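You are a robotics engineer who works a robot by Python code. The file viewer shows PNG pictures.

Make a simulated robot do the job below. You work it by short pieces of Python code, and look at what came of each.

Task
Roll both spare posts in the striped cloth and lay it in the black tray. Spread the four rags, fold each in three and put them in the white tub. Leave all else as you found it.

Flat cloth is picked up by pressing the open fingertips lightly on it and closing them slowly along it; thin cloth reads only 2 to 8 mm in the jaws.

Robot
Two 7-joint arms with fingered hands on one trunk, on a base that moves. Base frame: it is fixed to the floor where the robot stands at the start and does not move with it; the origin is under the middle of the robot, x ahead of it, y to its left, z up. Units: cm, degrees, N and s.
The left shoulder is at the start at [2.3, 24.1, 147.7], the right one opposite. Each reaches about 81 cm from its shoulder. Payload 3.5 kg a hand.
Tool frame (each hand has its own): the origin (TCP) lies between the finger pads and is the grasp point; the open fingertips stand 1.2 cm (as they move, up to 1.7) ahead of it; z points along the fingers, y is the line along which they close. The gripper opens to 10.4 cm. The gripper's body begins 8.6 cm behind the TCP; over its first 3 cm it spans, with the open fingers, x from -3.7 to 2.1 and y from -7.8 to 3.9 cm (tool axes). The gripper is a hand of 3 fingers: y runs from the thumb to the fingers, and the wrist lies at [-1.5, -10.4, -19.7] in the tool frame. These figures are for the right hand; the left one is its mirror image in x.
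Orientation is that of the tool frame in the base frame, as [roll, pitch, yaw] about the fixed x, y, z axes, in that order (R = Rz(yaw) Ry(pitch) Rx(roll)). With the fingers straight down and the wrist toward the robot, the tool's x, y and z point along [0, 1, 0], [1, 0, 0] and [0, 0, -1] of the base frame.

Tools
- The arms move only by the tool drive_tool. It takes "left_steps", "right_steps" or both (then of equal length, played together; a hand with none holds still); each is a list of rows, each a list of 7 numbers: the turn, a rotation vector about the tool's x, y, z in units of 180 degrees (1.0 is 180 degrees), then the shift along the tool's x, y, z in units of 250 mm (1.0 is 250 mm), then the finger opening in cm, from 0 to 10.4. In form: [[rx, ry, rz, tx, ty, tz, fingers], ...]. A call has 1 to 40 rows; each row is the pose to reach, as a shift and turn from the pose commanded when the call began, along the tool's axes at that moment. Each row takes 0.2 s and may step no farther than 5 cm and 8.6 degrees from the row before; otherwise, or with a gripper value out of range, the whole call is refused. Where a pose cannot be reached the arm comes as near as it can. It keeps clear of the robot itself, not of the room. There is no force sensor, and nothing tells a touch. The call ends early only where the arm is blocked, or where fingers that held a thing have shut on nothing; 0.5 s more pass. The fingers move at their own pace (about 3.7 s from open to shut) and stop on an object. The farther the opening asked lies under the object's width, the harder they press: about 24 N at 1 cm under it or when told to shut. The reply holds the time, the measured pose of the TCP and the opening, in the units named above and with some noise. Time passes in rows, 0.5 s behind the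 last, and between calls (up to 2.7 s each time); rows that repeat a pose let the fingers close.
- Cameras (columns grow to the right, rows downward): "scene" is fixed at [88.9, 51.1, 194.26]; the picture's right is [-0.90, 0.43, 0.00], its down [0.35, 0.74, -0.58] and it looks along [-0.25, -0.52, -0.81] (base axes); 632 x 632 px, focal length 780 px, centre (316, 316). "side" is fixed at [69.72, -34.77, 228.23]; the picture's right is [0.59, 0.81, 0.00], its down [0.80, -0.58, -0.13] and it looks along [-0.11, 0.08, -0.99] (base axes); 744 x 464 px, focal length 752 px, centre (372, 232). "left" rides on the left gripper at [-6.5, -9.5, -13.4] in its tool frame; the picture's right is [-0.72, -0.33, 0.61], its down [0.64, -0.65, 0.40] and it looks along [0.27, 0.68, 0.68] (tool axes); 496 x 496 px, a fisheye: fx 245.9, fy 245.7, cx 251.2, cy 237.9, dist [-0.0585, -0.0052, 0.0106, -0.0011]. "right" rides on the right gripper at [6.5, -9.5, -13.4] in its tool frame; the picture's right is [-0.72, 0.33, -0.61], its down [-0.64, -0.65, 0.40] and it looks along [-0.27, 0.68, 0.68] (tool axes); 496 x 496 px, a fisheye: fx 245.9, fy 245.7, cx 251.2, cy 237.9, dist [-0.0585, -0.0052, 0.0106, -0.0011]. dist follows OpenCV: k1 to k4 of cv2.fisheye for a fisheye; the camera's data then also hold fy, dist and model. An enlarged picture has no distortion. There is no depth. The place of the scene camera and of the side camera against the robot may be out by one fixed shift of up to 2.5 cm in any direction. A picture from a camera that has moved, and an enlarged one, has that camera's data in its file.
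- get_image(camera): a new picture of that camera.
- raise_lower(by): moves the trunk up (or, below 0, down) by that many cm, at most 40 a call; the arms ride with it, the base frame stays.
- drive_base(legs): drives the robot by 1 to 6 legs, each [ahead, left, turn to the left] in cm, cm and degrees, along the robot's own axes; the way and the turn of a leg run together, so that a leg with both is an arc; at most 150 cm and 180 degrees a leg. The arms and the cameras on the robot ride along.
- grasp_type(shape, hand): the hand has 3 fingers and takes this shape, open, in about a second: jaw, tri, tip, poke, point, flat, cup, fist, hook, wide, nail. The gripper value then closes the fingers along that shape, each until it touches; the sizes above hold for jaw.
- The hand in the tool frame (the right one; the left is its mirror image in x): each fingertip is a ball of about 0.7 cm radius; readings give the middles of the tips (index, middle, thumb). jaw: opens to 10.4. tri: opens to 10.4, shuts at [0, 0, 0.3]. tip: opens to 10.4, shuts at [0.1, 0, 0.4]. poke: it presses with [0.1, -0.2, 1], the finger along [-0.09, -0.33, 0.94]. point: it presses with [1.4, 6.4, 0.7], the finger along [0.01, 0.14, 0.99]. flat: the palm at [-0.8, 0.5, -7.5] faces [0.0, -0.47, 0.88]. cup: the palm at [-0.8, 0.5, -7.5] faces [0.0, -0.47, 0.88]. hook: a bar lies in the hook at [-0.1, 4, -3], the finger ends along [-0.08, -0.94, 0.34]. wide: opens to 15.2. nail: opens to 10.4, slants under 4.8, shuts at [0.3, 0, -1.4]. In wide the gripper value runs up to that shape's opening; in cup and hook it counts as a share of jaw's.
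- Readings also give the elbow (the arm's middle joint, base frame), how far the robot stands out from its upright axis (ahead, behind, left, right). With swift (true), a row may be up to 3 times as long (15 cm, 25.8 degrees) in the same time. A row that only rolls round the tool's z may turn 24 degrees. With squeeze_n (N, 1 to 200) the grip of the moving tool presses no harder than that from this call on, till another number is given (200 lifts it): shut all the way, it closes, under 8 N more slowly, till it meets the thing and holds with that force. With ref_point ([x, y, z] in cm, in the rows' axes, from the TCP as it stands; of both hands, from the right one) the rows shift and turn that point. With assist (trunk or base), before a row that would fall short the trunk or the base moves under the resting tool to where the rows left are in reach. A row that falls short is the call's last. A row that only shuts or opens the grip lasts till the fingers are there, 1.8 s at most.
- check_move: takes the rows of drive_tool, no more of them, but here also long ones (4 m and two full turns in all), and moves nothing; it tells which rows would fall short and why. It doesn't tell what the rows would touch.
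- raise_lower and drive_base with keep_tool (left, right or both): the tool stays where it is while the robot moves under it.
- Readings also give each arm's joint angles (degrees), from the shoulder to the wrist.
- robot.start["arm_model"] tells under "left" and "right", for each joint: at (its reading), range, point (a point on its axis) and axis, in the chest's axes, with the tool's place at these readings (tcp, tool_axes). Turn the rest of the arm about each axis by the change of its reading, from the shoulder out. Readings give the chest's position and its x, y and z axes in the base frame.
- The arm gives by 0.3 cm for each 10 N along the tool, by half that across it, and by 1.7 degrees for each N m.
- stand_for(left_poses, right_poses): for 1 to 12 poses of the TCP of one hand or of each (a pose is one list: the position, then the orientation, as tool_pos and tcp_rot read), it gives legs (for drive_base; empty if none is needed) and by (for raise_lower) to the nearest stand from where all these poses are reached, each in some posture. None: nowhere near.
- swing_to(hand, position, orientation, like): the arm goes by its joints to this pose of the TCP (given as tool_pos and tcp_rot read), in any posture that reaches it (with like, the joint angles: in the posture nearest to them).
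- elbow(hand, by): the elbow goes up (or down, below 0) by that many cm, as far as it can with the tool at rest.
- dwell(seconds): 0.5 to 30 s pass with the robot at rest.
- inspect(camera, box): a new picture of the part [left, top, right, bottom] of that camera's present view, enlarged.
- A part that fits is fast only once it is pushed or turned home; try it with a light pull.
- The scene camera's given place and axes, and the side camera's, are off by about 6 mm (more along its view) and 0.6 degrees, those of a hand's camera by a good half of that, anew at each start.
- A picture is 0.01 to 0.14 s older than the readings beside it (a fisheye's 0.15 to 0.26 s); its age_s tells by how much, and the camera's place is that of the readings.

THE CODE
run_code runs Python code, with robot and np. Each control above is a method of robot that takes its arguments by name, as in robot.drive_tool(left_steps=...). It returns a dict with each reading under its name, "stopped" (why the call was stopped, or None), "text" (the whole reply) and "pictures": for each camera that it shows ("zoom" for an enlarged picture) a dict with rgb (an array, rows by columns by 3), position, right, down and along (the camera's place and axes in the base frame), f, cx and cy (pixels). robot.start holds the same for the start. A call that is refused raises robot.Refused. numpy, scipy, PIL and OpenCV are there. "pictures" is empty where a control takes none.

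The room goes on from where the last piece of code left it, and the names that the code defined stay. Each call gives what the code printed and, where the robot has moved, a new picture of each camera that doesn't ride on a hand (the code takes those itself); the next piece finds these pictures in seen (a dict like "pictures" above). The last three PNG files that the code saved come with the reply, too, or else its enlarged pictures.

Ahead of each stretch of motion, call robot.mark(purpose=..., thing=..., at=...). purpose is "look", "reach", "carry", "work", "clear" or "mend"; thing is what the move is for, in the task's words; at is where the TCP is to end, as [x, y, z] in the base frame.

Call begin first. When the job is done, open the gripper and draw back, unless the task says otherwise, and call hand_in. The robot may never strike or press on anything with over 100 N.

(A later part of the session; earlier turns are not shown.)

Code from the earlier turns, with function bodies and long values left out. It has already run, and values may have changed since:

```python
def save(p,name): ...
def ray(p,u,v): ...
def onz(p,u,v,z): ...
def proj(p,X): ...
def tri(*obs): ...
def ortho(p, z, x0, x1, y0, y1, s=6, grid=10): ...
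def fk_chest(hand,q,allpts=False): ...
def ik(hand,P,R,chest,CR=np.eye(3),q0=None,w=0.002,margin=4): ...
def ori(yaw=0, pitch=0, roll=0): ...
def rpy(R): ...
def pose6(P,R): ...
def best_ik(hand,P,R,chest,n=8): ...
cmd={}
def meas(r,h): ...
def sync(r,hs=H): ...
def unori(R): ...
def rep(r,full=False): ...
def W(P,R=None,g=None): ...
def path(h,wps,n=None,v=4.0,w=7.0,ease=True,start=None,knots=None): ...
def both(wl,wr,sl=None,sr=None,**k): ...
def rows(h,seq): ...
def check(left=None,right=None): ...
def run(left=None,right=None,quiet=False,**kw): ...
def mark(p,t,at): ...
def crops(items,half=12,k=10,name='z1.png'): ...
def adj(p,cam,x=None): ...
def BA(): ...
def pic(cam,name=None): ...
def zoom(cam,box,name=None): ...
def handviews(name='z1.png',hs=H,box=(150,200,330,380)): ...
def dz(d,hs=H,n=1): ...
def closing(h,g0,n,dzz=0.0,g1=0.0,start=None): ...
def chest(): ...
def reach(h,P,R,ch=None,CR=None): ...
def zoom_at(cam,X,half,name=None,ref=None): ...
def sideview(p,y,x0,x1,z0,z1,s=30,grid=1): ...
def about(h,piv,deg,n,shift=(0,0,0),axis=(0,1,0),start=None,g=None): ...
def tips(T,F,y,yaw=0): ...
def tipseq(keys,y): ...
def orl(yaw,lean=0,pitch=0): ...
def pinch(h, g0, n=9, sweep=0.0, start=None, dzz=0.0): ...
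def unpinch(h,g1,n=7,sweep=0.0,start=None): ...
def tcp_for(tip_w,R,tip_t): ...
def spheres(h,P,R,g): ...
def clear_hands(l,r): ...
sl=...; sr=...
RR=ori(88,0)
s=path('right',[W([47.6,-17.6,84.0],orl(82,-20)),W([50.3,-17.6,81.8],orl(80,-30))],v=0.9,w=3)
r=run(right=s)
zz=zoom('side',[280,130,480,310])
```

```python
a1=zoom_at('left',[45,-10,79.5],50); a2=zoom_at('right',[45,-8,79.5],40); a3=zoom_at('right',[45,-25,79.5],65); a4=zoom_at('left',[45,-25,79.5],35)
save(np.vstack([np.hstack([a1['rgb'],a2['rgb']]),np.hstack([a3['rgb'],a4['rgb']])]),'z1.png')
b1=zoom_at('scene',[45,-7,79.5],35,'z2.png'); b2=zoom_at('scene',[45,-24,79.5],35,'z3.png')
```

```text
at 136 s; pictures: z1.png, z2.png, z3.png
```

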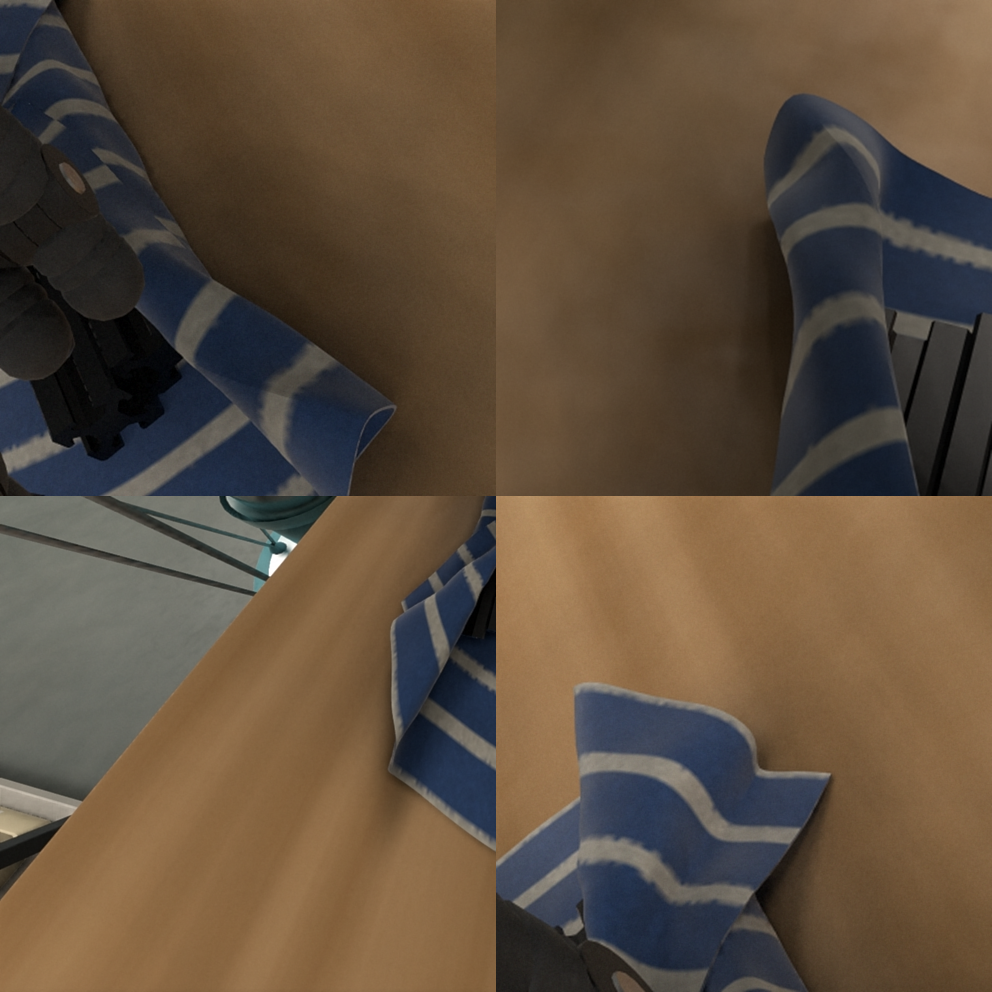

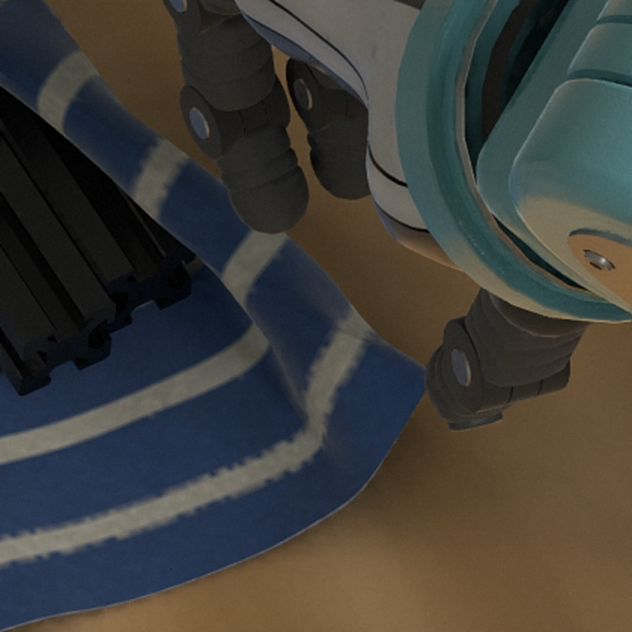

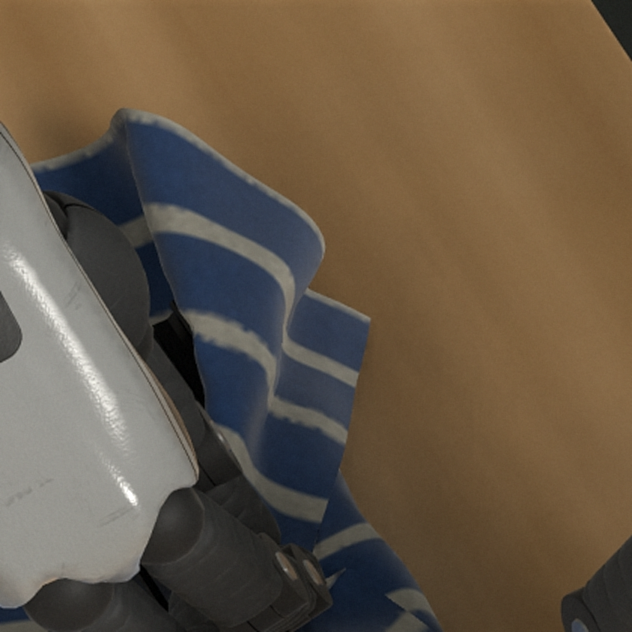

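```python
mark('mend','striped cloth',[38.9,-18.3,79.2])
s=path('right',[W([47.0,-17.6,84.0],orl(82,-18)),W([43,-17.9,84.0],orl(86,-6)),W([39.8,-18.2,81.2],ori(88,0)),W([38.9,-18.3,79.2])],v=1.4,w=4)
s+=unpinch('right',3.8,start=s[-1]); s+=[s[-1]]
s+=path('right',[W([39.5,-18.5,82.5],ori(80,0)),W([43,-18,85.5],ori(35,0),5.0),W([47.8,-16.7,84],ori(-5,1),5.6)],v=2.5,start=s[-1])
sl=path('left',[W([50,-1,87],ori(-80,0))],n=8)
sl=sl+[sl[-1]]*(len(s)-len(sl))
print(len(s),min(clear_hands(a,b)[0] for a,b in zip(sl,s)))
check(sl,s)
r=run(sl,s)
pr=pic('right','z1.png'); zs=zoom('scene',[250,240,450,440],'z2.png')
zz=zoom('side',[280,130,480,310]); save(ortho(zz,80.2,34,70,-36,2,s=22,grid=2),'z3.png')
```

```text
33 5.3
check: every row is in reach
left fingertips at the last pose, as now bent (base frame): [[49.8, -3.6, 86.5], [51.5, -3.3, 86.5], [49.5, 1.5, 86.6]]
right fingertips at the last pose, as now bent (base frame): [[48.5, -16.0, 83.8], [48.1, -17.7, 83.9], [47.3, -16.5, 84.0]]
t 144.6 stopped None
  left [49.97 -1.   86.95] ypr [-80.3  -0.    0. ] gap 3.51 | err [-0.03  0.   -0.05] 0.3 q [ 32  36 -50 106  64 -64 -33] elb [30.4, 29.8, 105.7]
  right [ 47.68 -16.75  84.09] ypr [-4.9  0.9  0.1] gap 5.5 | err [-0.12 -0.05  0.09] 0.2 q [  6  12 -48 116 -21 -85  53] elb [19.5, -38.5, 97.7]
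at 145 s; pictures: scene, side, z1.png, z2.png, z3.png
```

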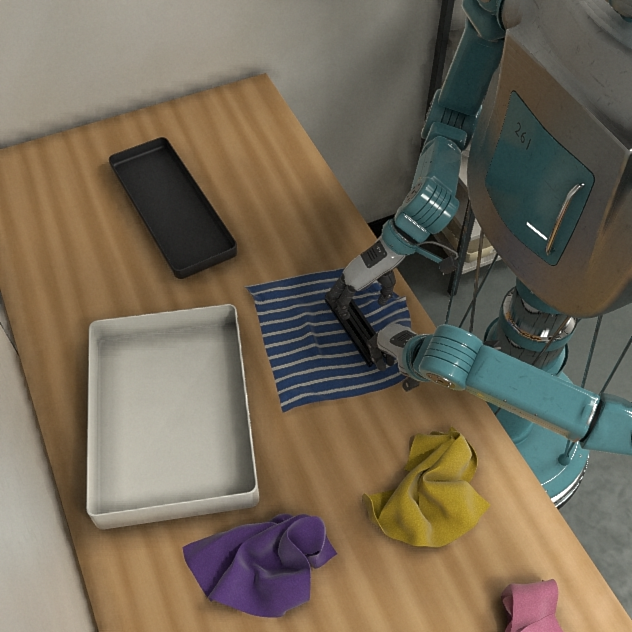

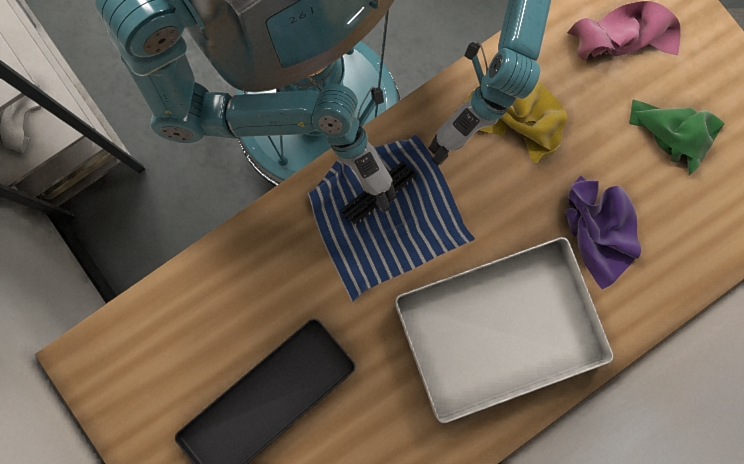

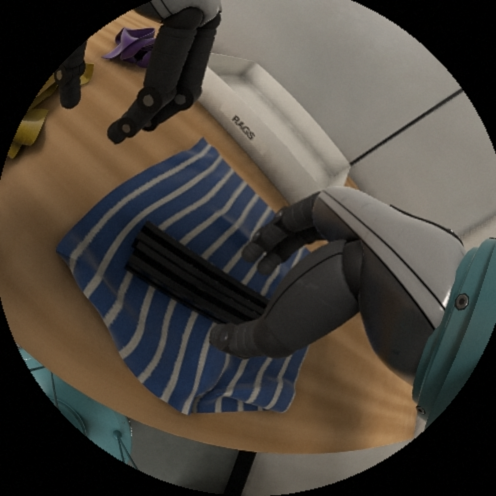

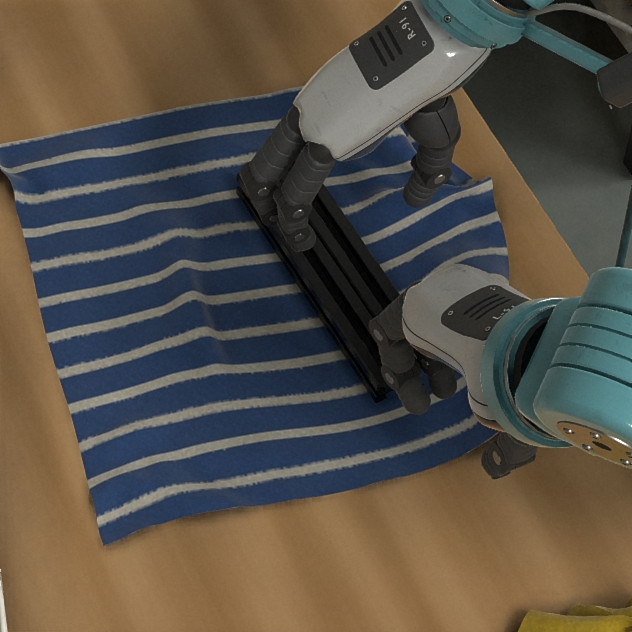

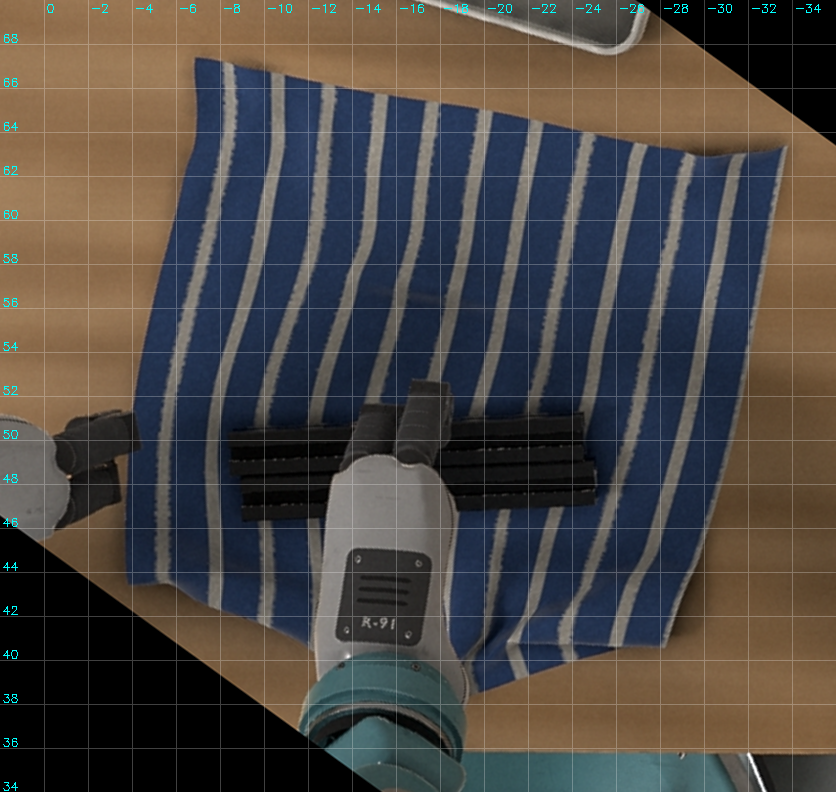

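```python
mark('mend','spare posts',[54.6,-18.1,79.95])
s=path('right',[W([48.7,-16.7,82],ori(2.7,1),5.7),W([48.8,-16.7,79.85])],v=1.1)
s+=closing('right',5.7,6,g1=2.4,start=s[-1]); s+=[s[-1]]
s+=path('right',[W([49.3,-16.8,81.4]),W([54.4,-18.0,81.5],ori(-9,1)),W([54.7,-18.1,79.98])],v=0.9,start=s[-1])
s+=[(s[-1][0],s[-1][1],5.2)]
s+=path('right',[W([54.7,-18.3,83.5])],n=3,start=s[-1])
print(len(s),min(clear_hands(cmd['left'],b)[0] for b in s))
r=run(right=s,squeeze_n=14)
sl,sr=both([W([58,-5,86],ori(-88,0),3.8),W([64,-9,84],orl(-92,4))],[W([57,-23,86],ori(25,0),4.2),W([60.5,-29.5,84],ori(80,0),3.8)],v=2.5)
print([clear_hands(a,b)[0] for a,b in zip(sl,sr)])
check(sl,sr)
zz=zoom('side',[280,130,480,310]); save(ortho(zz,78.3,34,70,-36,2,s=22,grid=2),'z3.png')
zs=zoom('scene',[220,250,420,450],'z2.png')
```

```text
25 3.8
t 161.7 stopped None
  left [49.97 -0.99 86.94] ypr [-80.3  -0.   -0.1] gap 3.51 | err [-0.03  0.01 -0.06] 0.3 q [ 32  36 -50 106  64 -65 -33] elb [30.4, 29.8, 105.6]
  right [ 54.57 -18.24  83.51] ypr [-8.8  0.8  0.4] gap 5.04 | err [-0.13  0.06  0.01] 0.5 q [ 17  12 -46 105 -14 -83  56] elb [24.9, -38.4, 98.7]
[np.float64(6.4), np.float64(8.3), np.float64(10.6), np.float64(11.8), np.float64(11.4), np.float64(10.9), np.float64(10.6), np.float64(10.4), np.float64(10.3), np.float64(10.2), np.float64(10.2), np.float64(10.3), np.float64(10.4)]
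check: every row is in reach
left fingertips at the last pose, as now bent (base frame): [[63.3, -11.5, 83.5], [65.0, -11.5, 83.6], [64.1, -6.5, 83.6]]
right fingertips at the last pose, as now bent (base frame): [[60.4, -26.1, 83.6], [62.1, -26.4, 83.6], [59.9, -32.8, 83.7]]
at 162 s; pictures: scene, side, z3.png, z2.png
```

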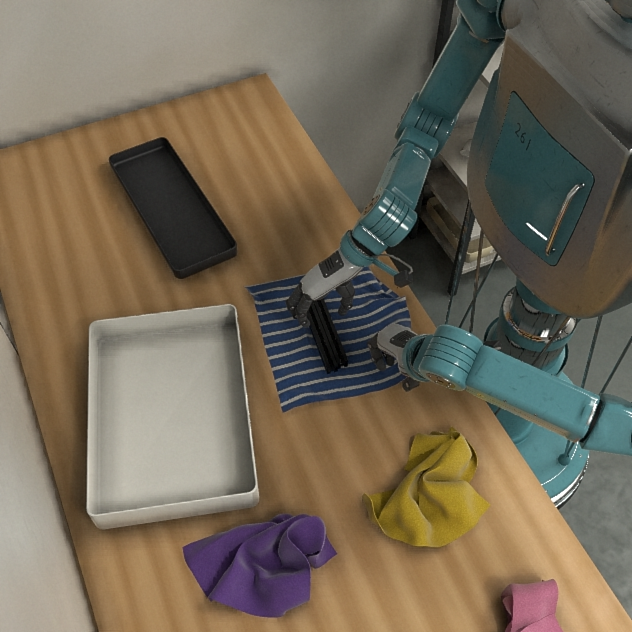

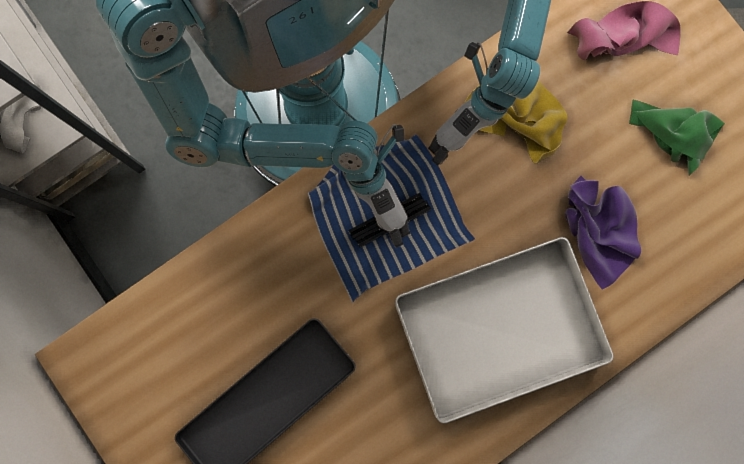

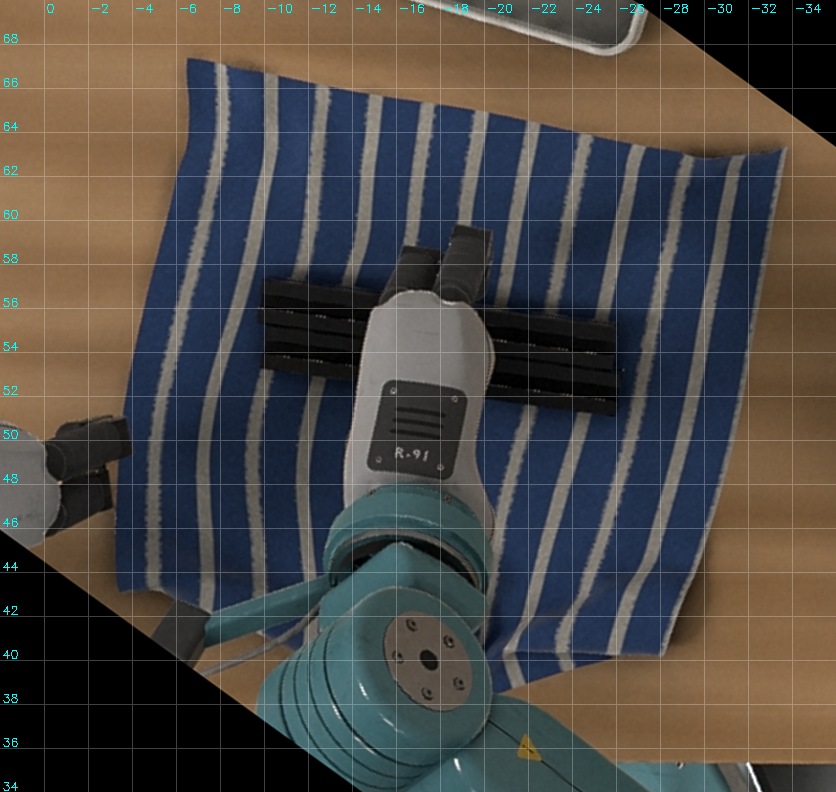

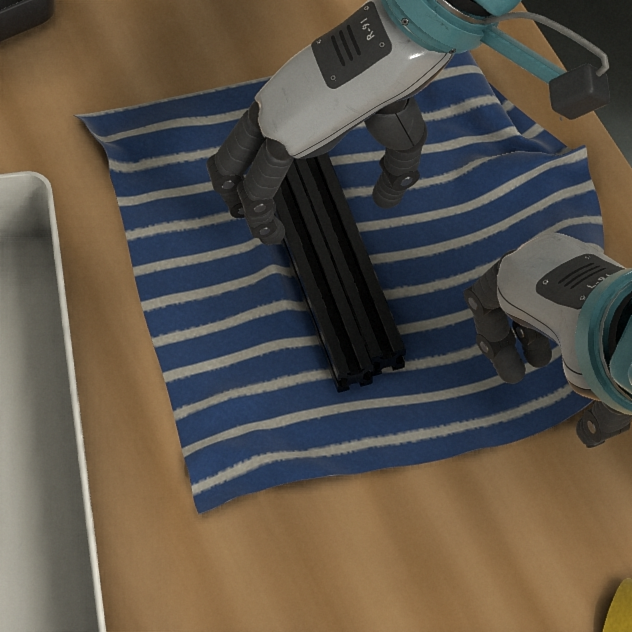

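```python
RL,RR=orl(-90,4),orl(84,1)
mark('reach','striped cloth',[62.1,-29.85,79.0])
sl,sr=both([W([58,-5,86],ori(-86,0),3.8),W([64.5,-9.5,83.5],RL),W([65.5,-10.0,80.7])],[W([57,-23,86],ori(25,0),4.2),W([61.2,-29.3,83.5],RR,3.8),W([62.1,-29.85,80.7])],v=2.5)
sl+=path('left',[W([65.5,-10.0,79.02])],n=3,start=sl[-1]); sr+=path('right',[W([62.1,-29.85,79.02])],n=3,start=sr[-1])
sl+=pinch('left',3.8,n=10,sweep=0.55,start=sl[-1]); sr+=pinch('right',3.8,n=10,sweep=0.55,start=sr[-1])
check(sl,sr)
r=run(sl,sr,squeeze_n=20); print(r['left_fingertips'],r['right_fingertips'])
handviews(box=(130,170,350,390))
```

```text
check: left hand would fall short: row 23, 24, 25, 26, 27, 28 (row 23: joint 5 at its end (1 is at the shoulder); short by 0.3 cm and 0.0 degrees; the last pose is in reach with the trunk moved by -10.0 cm; with assist the robot looks for a place from which the rows are in reach)
left fingertips at the last pose, as now bent (base frame): [[64.9, -13.6, 78.5], [66.5, -13.6, 78.6], [65.5, -8.6, 78.6]]
right fingertips at the last pose, as now bent (base frame): [[61.9, -25.4, 78.6], [63.6, -25.5, 78.6], [61.9, -32.1, 78.7]]
t 167.3 stopped stopped in row 21 (left hand): the held thing left the tool; the commanded pose is now the measured one
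  left [ 65.38 -10.07  79.31] ypr [-90.    0.1   3.8] gap 3.23 | err [-0.12  0.97  0.29] 0.2 q [ 60  -9 -47  12  78 -56 -93] elb [42.1, 6.9, 112.7]
  right [ 62.08 -29.55  79.19] ypr [83.9  0.4 -0.8] gap 2.07 | err [-0.13 -0.74  0.17] 0.4 q [ 46  27 -50  54  87 -63 -81] elb [36.4, -45.9, 108.0]
time: 167.3
left_tool_pos: [65.38, -10.07, 79.31]
left_tcp_rot: [179.9, -3.8, 0.0]
left_finger_gap: 3.23
left_shape: jaw
left_fingertips: [[-0.61, 2.74, 0.46], [1.12, 2.33, 0.4], [-0.07, -2.43, 0.3]]
left_joint angles: [60.3, -9.4, -46.7, 11.5, 78.0, -56.0, -92.8]
left_elbow: [42.1, 6.9, 112.7]
right_tool_pos: [62.08, -29.55, 79.19]
right_tcp_rot: [179.6, 0.8, 173.9]
right_finger_gap: 2.07
right_shape: jaw
right_fingertips: [[0.62, 1.72, 0.39], [-1.13, 1.74, 0.48], [-0.02, -1.78, 0.2]]
right_joint angles: [46.0, 27.1, -50.5, 54.0, 87.3, -63.3, -81.2]
right_elbow: [36.4, -45.9, 108.0]
left joints allow a turn about the tool's z of: [0.0, 0.0]
right joints allow a turn about the tool's z of: [200.0, -20.0]
trunk travel left (down, up): [-37.2, 38.2]
robot x, y, heading: [11.81, -10.07, -0.0]
stands out: [58.0, 24.0, 30.0, 43.0]
chest position: [14.56, -10.06, 127.74]
chest axes: [[0.997, -0.0015, -0.0771], [0.0015, 1.0, -0.0002], [0.0771, 0.0, 0.997]]
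stopped in row 21 (left hand): the held thing left the tool; the commanded pose is now the measured one
Traceback (most recent call last):
  File "code65", line 8, in <module>
    r=run(sl,sr,squeeze_n=20); print(r['left_fingertips'],r['right_fingertips'])
  File "code11", line 61, in run
    rep(r,True); sync(r,list(S)); raise RuntimeError('stopped: %s'%r['stopped'])
                                  ^^^^^^^^^^^^^^^^^^^^^^^^^^^^^^^^^^^^^^^^^^^^^^
RuntimeError: stopped: stopped in row 21 (left hand): the held thing left the tool; the commanded pose is now the measured one
at 168 s; pictures: scene, side
```

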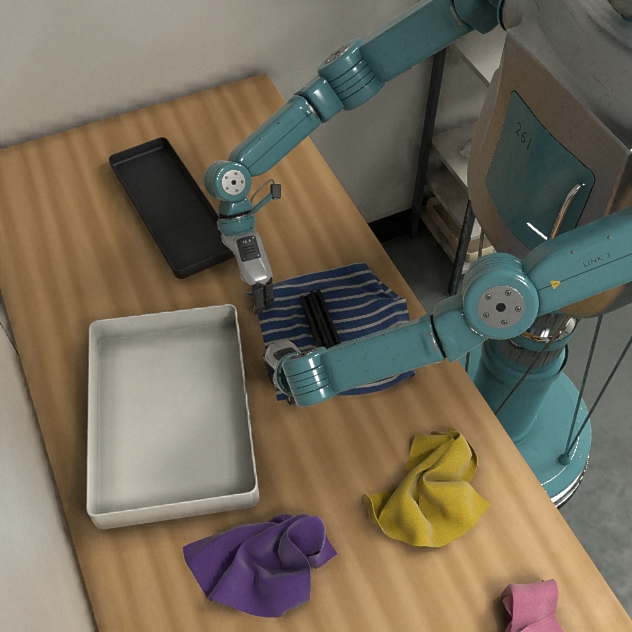

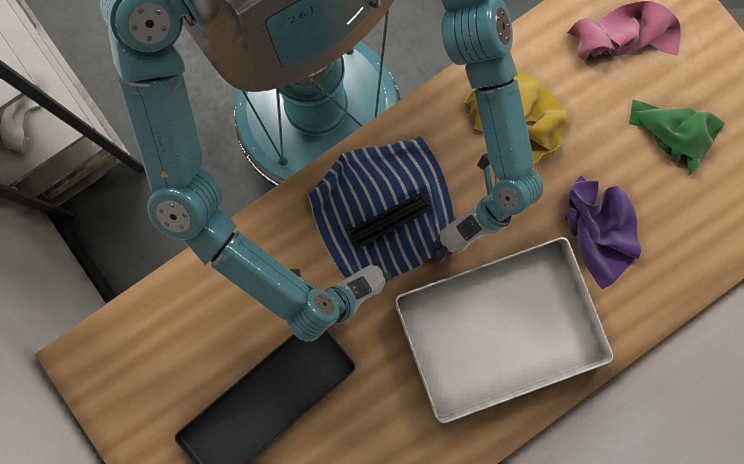

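```python
def check(left=None,right=None,strict=True):
    a={}; n=max(len(left or []),len(right or []))
    for h,s in (('left',left),('right',right)):
        if s:
            s=list(s)+[s[-1]]*(n-len(s))
            if n>40: s=[s[i] for i in np.unique(np.linspace(0,n-1,40).round().astype(int))]
            a[h+'_steps']=rows(h,s)
    r=robot.check_move(**a); t=r['text'].split('\n'); print('check:',' | '.join(x for x in t if 'fingertips' not in x))
    if strict and 'every row is in reach' not in r['text']: raise RuntimeError('out of reach')
    return r
cmd['left'][2]=3.2; cmd['right'][2]=2.0
PL=np.array([65.4,-10.1,79.02]); PR=np.array([62.12,-29.5,79.0])
sl=[(PL+[0,-0.04*i,0],orl(-90+0.7*(i+1),4.5),float(g)) for i,g in enumerate(np.linspace(3.0,0,9))]
sr=[(PR+[0,0.05*i,0],RR,float(g)) for i,g in enumerate(np.linspace(2.0,0,9))]
check(sl,sr)
r=run(sl,sr,squeeze_n=20); print(r['left_fingertips'],r['right_fingertips'])
handviews(box=(130,170,350,390))
```

```text
check: every row is in reach
t 170.0 stopped None
  left [ 65.38 -10.47  79.12] ypr [-83.7   0.7   4.7] gap 0.46 | err [-0.02 -0.05  0.1 ] 0.3 q [ 55  -1 -60  32  82 -50 -74] elb [40.9, 11.1, 109.7]
  right [ 62.12 -29.05  79.11] ypr [83.9  0.5 -0.8] gap 0.57 | err [0.   0.05 0.11] 0.5 q [ 46  26 -51  53  87 -63 -81] elb [36.5, -45.6, 107.9]
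[[-0.49, 0.55, 0.21], [0.96, 0.51, 0.17], [0.08, -0.21, -0.07]] [[0.47, 0.74, 0.37], [-0.95, 0.74, 0.38], [-0.01, -0.42, 0.11]]
at 170 s; pictures: scene, side, z1.png
```

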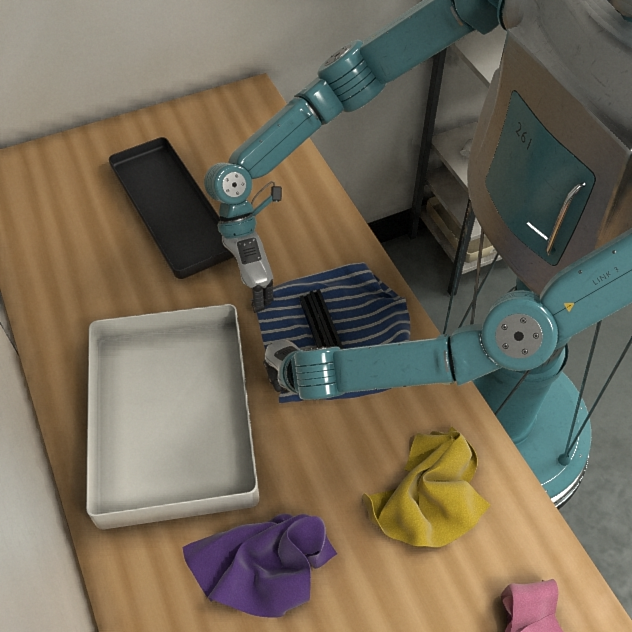

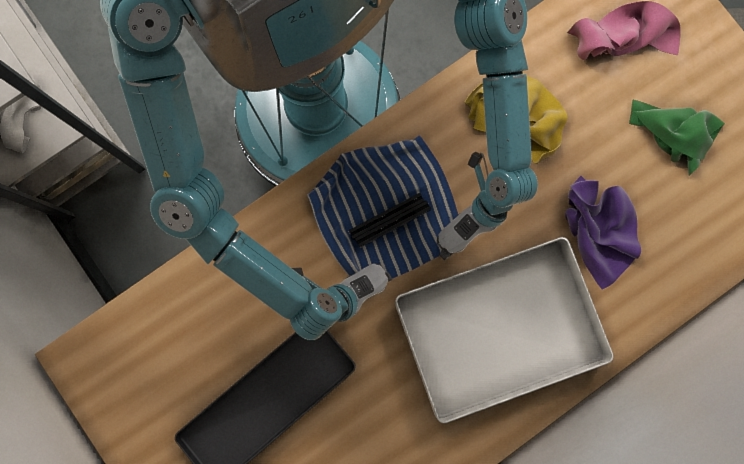

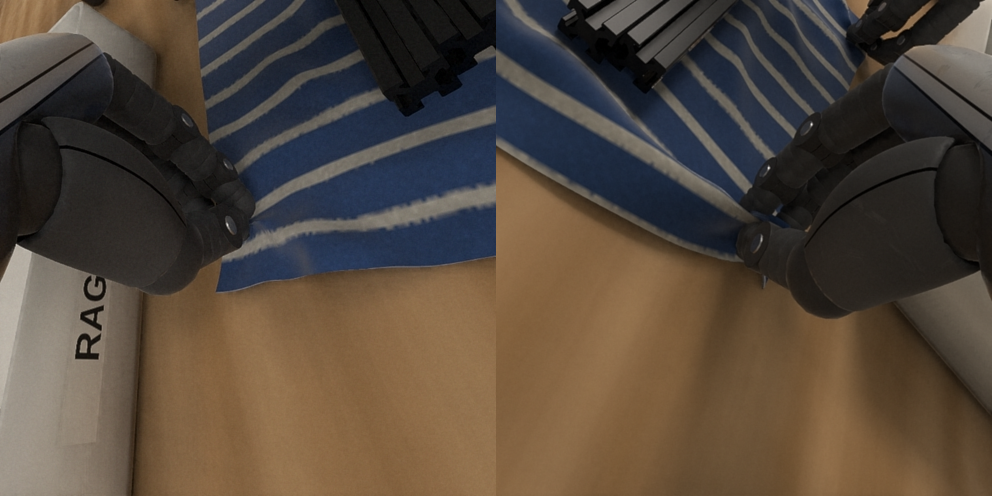

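```python
mark('work','striped cloth',[50.3,-27.8,81.3])
sl,sr=both([W([63.6,-10.3,82.5],orl(-85,10)),W([59.5,-9.9,85.0],orl(-88,20)),W([55.5,-9.5,84.1],orl(-90,28)),W([52.4,-9.2,81.5],orl(-92,32))],
           [W([60.5,-28.9,82.2],orl(84,8)),W([57,-28.5,84.4],orl(84,18)),W([53.3,-28.1,83.6],orl(84,27)),W([50.2,-27.8,81.3],orl(84,32))],v=1.1,knots=[4,4.4,4,4])
check(sl,sr)
r=run(sl,sr)
handviews(box=(110,130,370,390)); zs=zoom('scene',[250,240,450,440],'z2.png')
zz=zoom('side',[280,130,480,310]); save(ortho(zz,80.2,34,70,-36,2,s=22,grid=2),'z3.png')
```

```text
check: every row is in reach
t 171.6 stopped stopped in row 6 (left hand): the held thing left the tool; the commanded pose is now the measured one
  left [ 63.19 -10.28  82.79] ypr [-85.2   1.1  11.6] gap 0.0 | err [10.79 -1.08  1.29] 21.5 q [ 53  14 -69  65  71 -46 -52] elb [39.7, 18.7, 108.5]
  right [ 60.17 -28.9   82.49] ypr [84.   1.2 -9.3] gap 0.35 | err [ 9.97 -1.1   1.19] 22.6 q [ 39  37 -50  79  81 -56 -70] elb [32.4, -50.7, 107.8]
time: 171.6
left_tool_pos: [63.19, -10.28, 82.79]
left_tcp_rot: [178.9, -11.6, 5.0]
left_finger_gap: 0.0
left_shape: jaw
left_fingertips: [[-0.61, 0.46, 0.4], [1.1, 0.44, 0.43], [0.09, -0.4, 0.19]]
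left_joint angles: [52.8, 14.0, -68.7, 65.3, 70.9, -45.7, -52.1]
left_elbow: [39.7, 18.7, 108.5]
right_tool_pos: [60.17, -28.9, 82.49]
right_tcp_rot: [178.8, 9.3, 173.8]
right_finger_gap: 0.35
right_shape: jaw
right_fingertips: [[0.77, 0.77, 0.42], [-1.2, 0.47, 0.28], [0.23, -0.39, 0.1]]
right_joint angles: [38.9, 37.4, -49.6, 78.9, 81.4, -55.7, -70.3]
right_elbow: [32.4, -50.7, 107.8]
left joints allow a turn about the tool's z of: [40.0, -90.0]
right joints allow a turn about the tool's z of: [120.0, -130.0]
trunk travel left (down, up): [-37.1, 38.3]
robot x, y, heading: [11.81, -10.07, -0.0]
stands out: [54.0, 24.0, 36.0, 48.0]
chest position: [14.58, -10.07, 127.73]
chest axes: [[0.997, -0.0014, -0.0773], [0.0014, 1.0, -0.0001], [0.0773, 0.0, 0.997]]
stopped in row 6 (left hand): the held thing left the tool; the commanded pose is now the measured one
Traceback (most recent call last):
  File "code67", line 6, in <module>
    r=run(sl,sr)
  File "code11", line 61, in run
    rep(r,True); sync(r,list(S)); raise RuntimeError('stopped: %s'%r['stopped'])
                                  ^^^^^^^^^^^^^^^^^^^^^^^^^^^^^^^^^^^^^^^^^^^^^^
RuntimeError: stopped: stopped in row 6 (left hand): the held thing left the tool; the commanded pose is now the measured one
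at 172 s; pictures: scene, side
```

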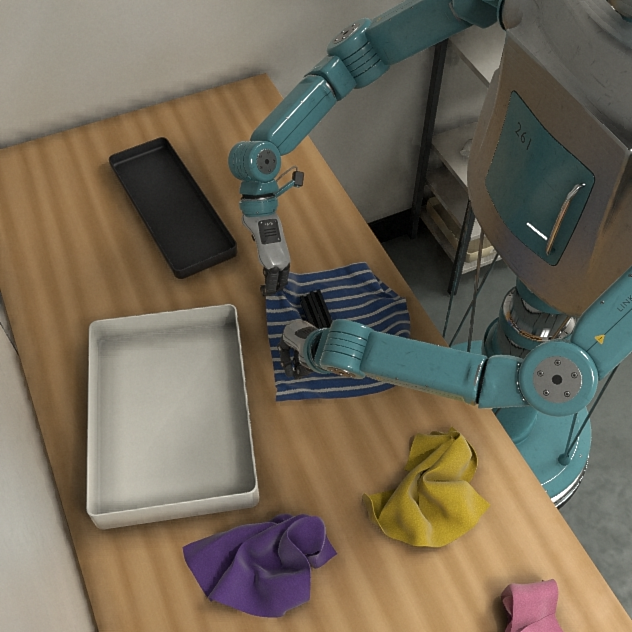

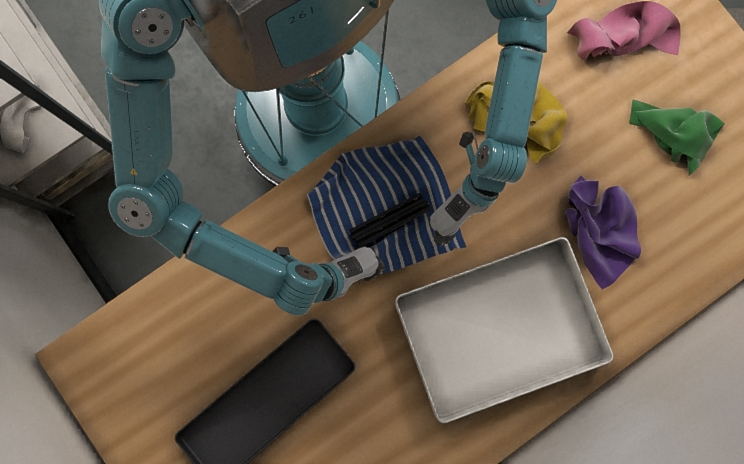

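```python
print(cmd['left'][2],cmd['right'][2])
handviews(box=(110,130,370,390))
pl=zoom_at('left',[64,-10,78.3],70); zs=zoom_at('scene',[64,-10,78.3],45,'z2.png')
save(np.hstack([ortho(pl,78.3,56,70,-20,-2,s=32,grid=2),ortho(zs,78.3,56,70,-20,-2,s=32,grid=2)]),'z3.png')
```

```text
0.0 0.0
at 172 s; pictures: z1.png, z2.png, z3.png
```

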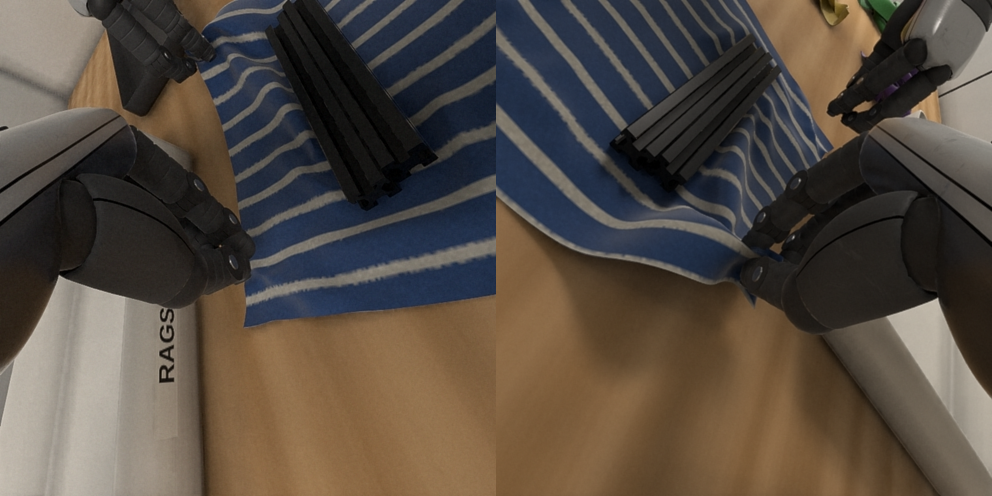

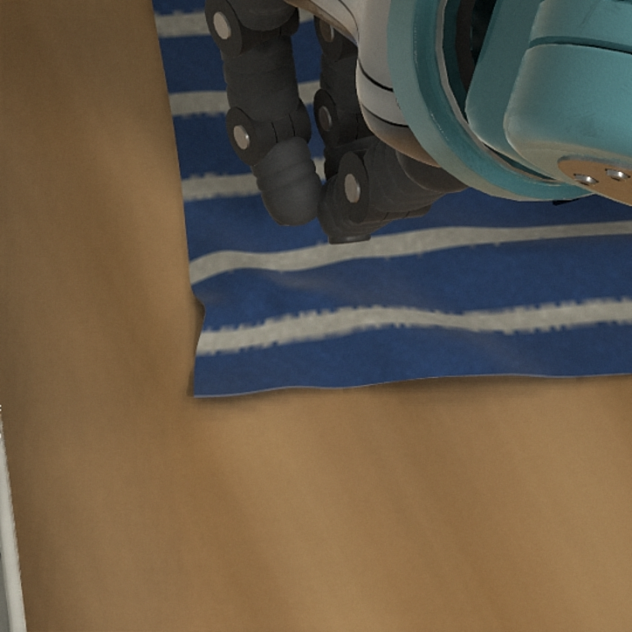

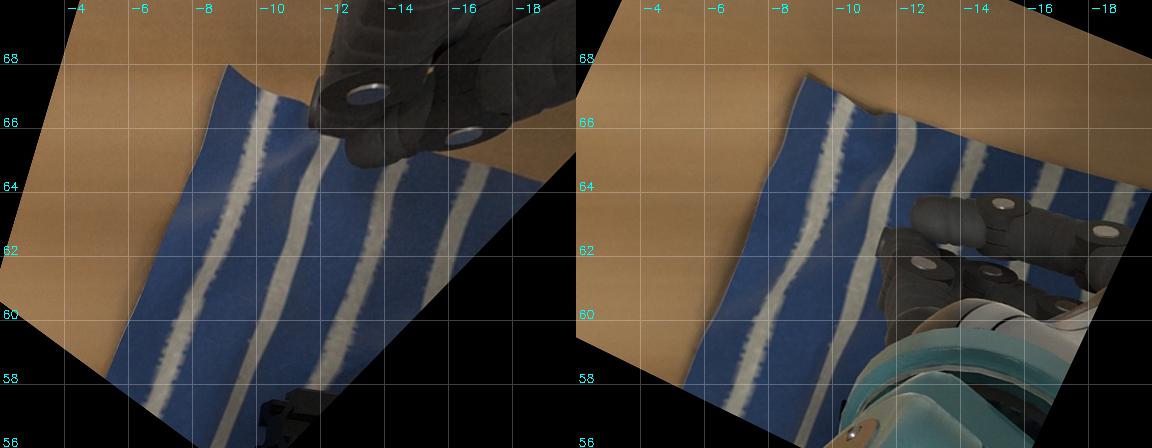

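```python
for yw,ln in ((-98,12),(-98,16),(-92,10),(-92,14),(-86,10)):
    RL=orl(yw,ln)
    s=path('left',[W([64.5,-11.5,81.6],RL),W([65.3,-12.0,80.5])],n=7); s=[(p,R,3.9) for p,R,g in s]
    s+=path('left',[W([65.3,-12.0,79.0])],n=3,start=s[-1]); s+=[s[-1]]
    s+=pinch('left',3.9,n=10,sweep=0.3,start=s[-1])
    print(yw,ln,reach('left',s[-1][0],RL)); check(left=s,strict=False)
```

```text
-98 12 (19, array([ 62.,  -4., -84.,  26., -74.,  45.,  89.]))
check: every row is in reach
-98 16 (24, array([ 63.,   1., -91.,  38., -75.,  38.,  95.]))
check: every row is in reach
-92 10 (21, array([ 62.,  -2., -86.,  30., -73.,  42.,  96.]))
check: every row is in reach
-92 14 (26, array([ 63.,   3., -92.,  40., -74.,  35., 102.]))
check: every row is in reach
-86 10 (25, array([ 63.,   2., -91.,  38., -73.,  35., 107.]))
check: every row is in reach
at 172 s; pictures: scene, side
```

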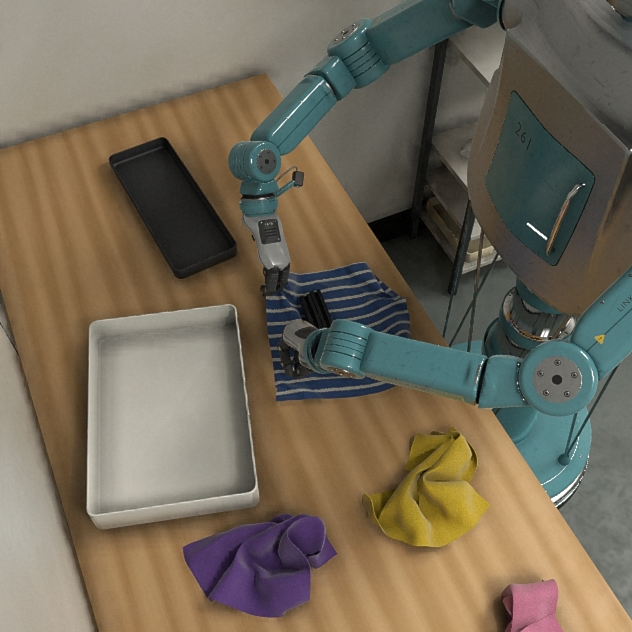

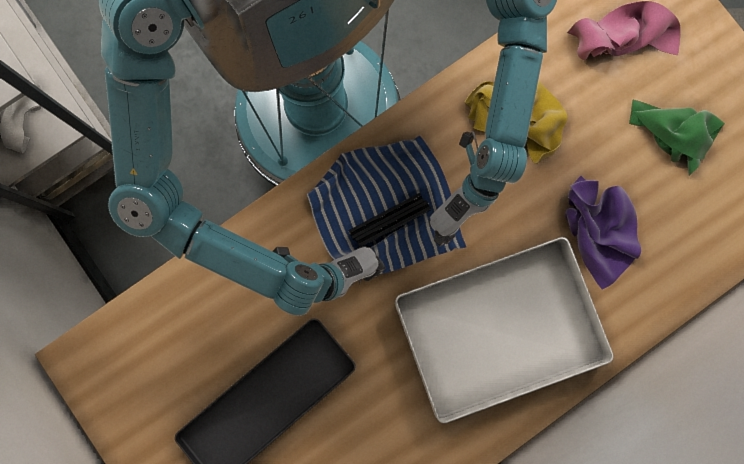

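```python
RL=orl(-96,13,3)
s=path('left',[W([64.5,-11.5,81.6],RL),W([65.1,-12.0,80.5])],n=7); s=[(p,R,3.9) for p,R,g in s]
s+=path('left',[W([65.1,-12.0,79.0])],n=3,start=s[-1]); s+=[s[-1]]
s+=pinch('left',3.9,n=10,sweep=0.3,start=s[-1])
check(left=s)
mark('mend','striped cloth',s[-1][0])
r=run(left=s); print(r['left_fingertips'],r['right_fingertips'])
handviews(box=(130,170,350,390)); zs=zoom_at('scene',[64,-10,78.3],45,'z2.png')
```

```text
check: every row is in reach
t 177.3 stopped None
  left [ 65.07 -12.5   79.26] ypr [-96.4   1.6  12.8] gap 0.67 | err [0.04 0.08 0.26] 0.2 q [ 55  -1 -63  33  86 -49 -89] elb [40.7, 10.7, 109.5]
  right [ 60.14 -28.87  82.51] ypr [84.   1.2 -9.3] gap 0.35 | err [-0.03  0.03  0.02] 0.0 q [ 39  37 -50  79  82 -56 -70] elb [32.4, -50.7, 107.8]
[[-0.62, 0.76, 0.34], [1.2, 0.62, 0.27], [0.12, -0.31, 0.0]] [[0.77, 0.77, 0.42], [-1.2, 0.47, 0.28], [0.23, -0.39, 0.1]]
at 177 s; pictures: scene, side, z1.png, z2.png
```

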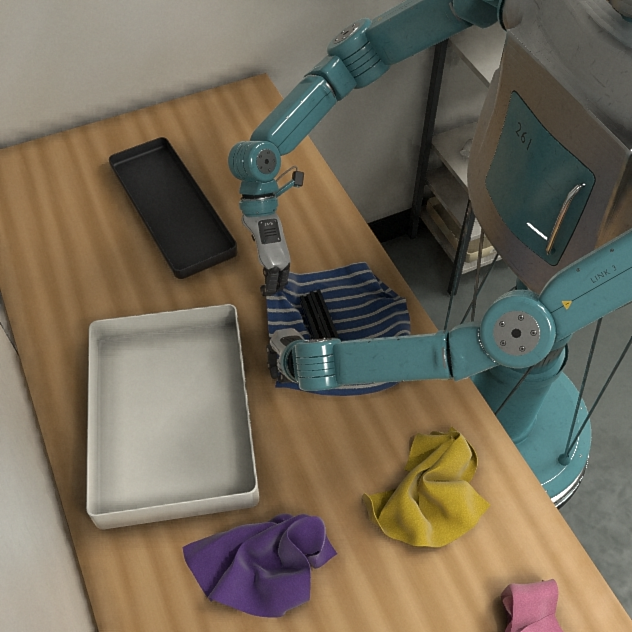

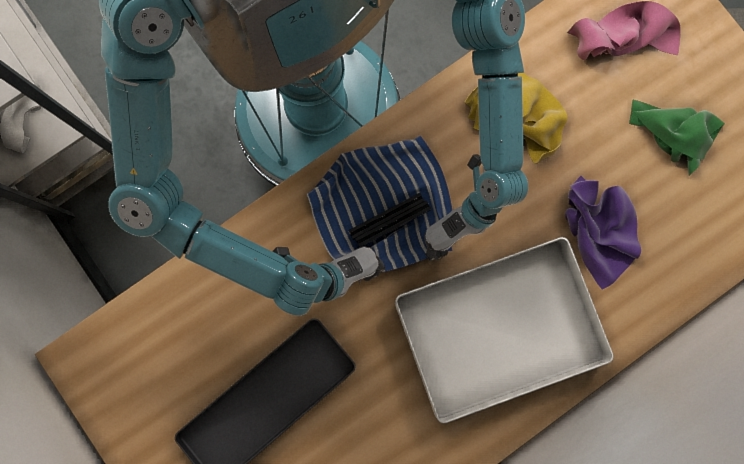

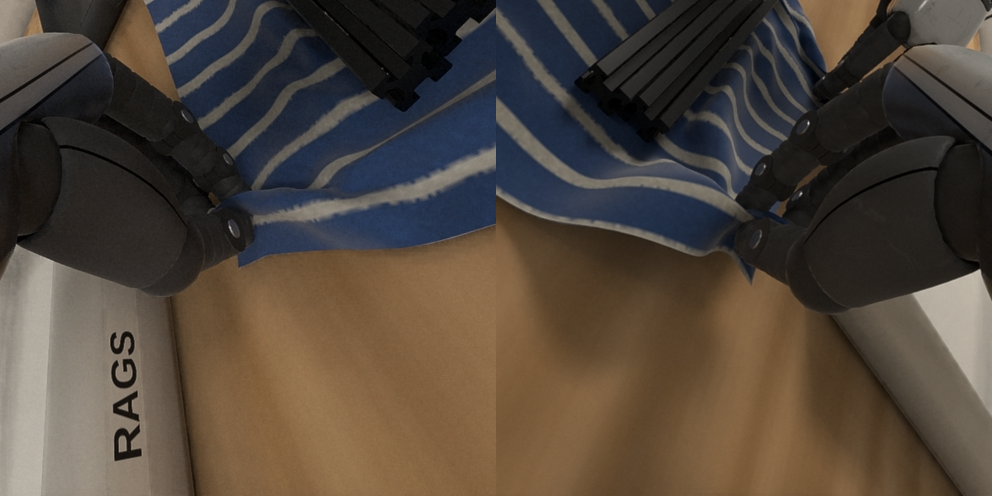

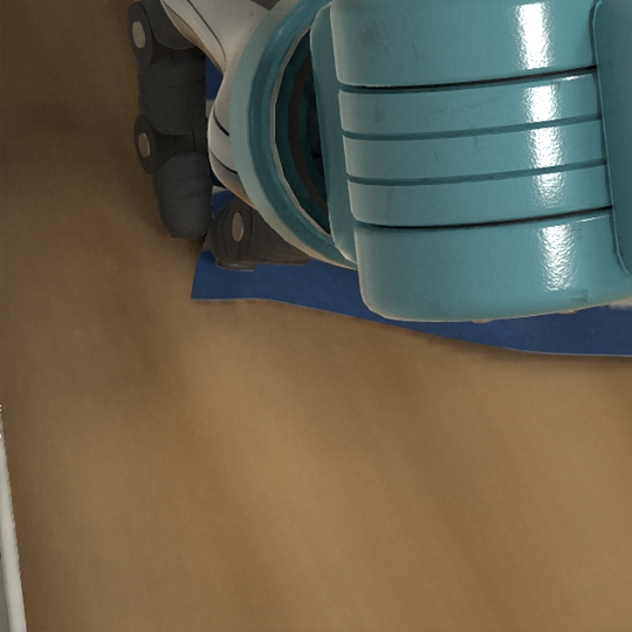

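```python
mark('work','striped cloth',[50.2,-27.8,81.3])
sl,sr=both([W([63.2,-12.2,82.4],orl(-95,15,2)),W([59.3,-11.6,84.9],orl(-94,21)),W([55.4,-11.1,84.1],orl(-94,28)),W([52.3,-10.8,81.6],orl(-94,32))],
           [W([59.6,-28.8,82.9],orl(84,11)),W([57,-28.5,84.4],orl(84,18)),W([53.3,-28.1,83.6],orl(84,27)),W([50.2,-27.8,81.3],orl(84,32))],v=1.1,knots=[4,4.4,4,4])
check(sl,sr)
r=run(sl,sr)
handviews(box=(110,130,370,390)); zs=zoom('scene',[250,240,450,440],'z2.png')
zz=zoom('side',[280,130,480,310]); save(ortho(zz,80.2,34,70,-36,2,s=22,grid=2),'z3.png')
```

```text
check: every row is in reach
t 181.3 stopped None
  left [ 52.32 -10.8   81.62] ypr [-93.4  -2.1  32. ] gap 0.55 | err [0.02 0.   0.02] 0.1 q [ 36  26 -74 100  25 -42 -30] elb [32.0, 24.6, 103.7]
  right [ 50.22 -27.8   81.32] ypr [ 85.    3.3 -31.9] gap 0.29 | err [0.02 0.   0.02] 0.1 q [ 10  51 -47 110  48 -26 -56] elb [20.5, -56.3, 107.2]
at 182 s; pictures: scene, side, z1.png, z2.png, z3.png
```

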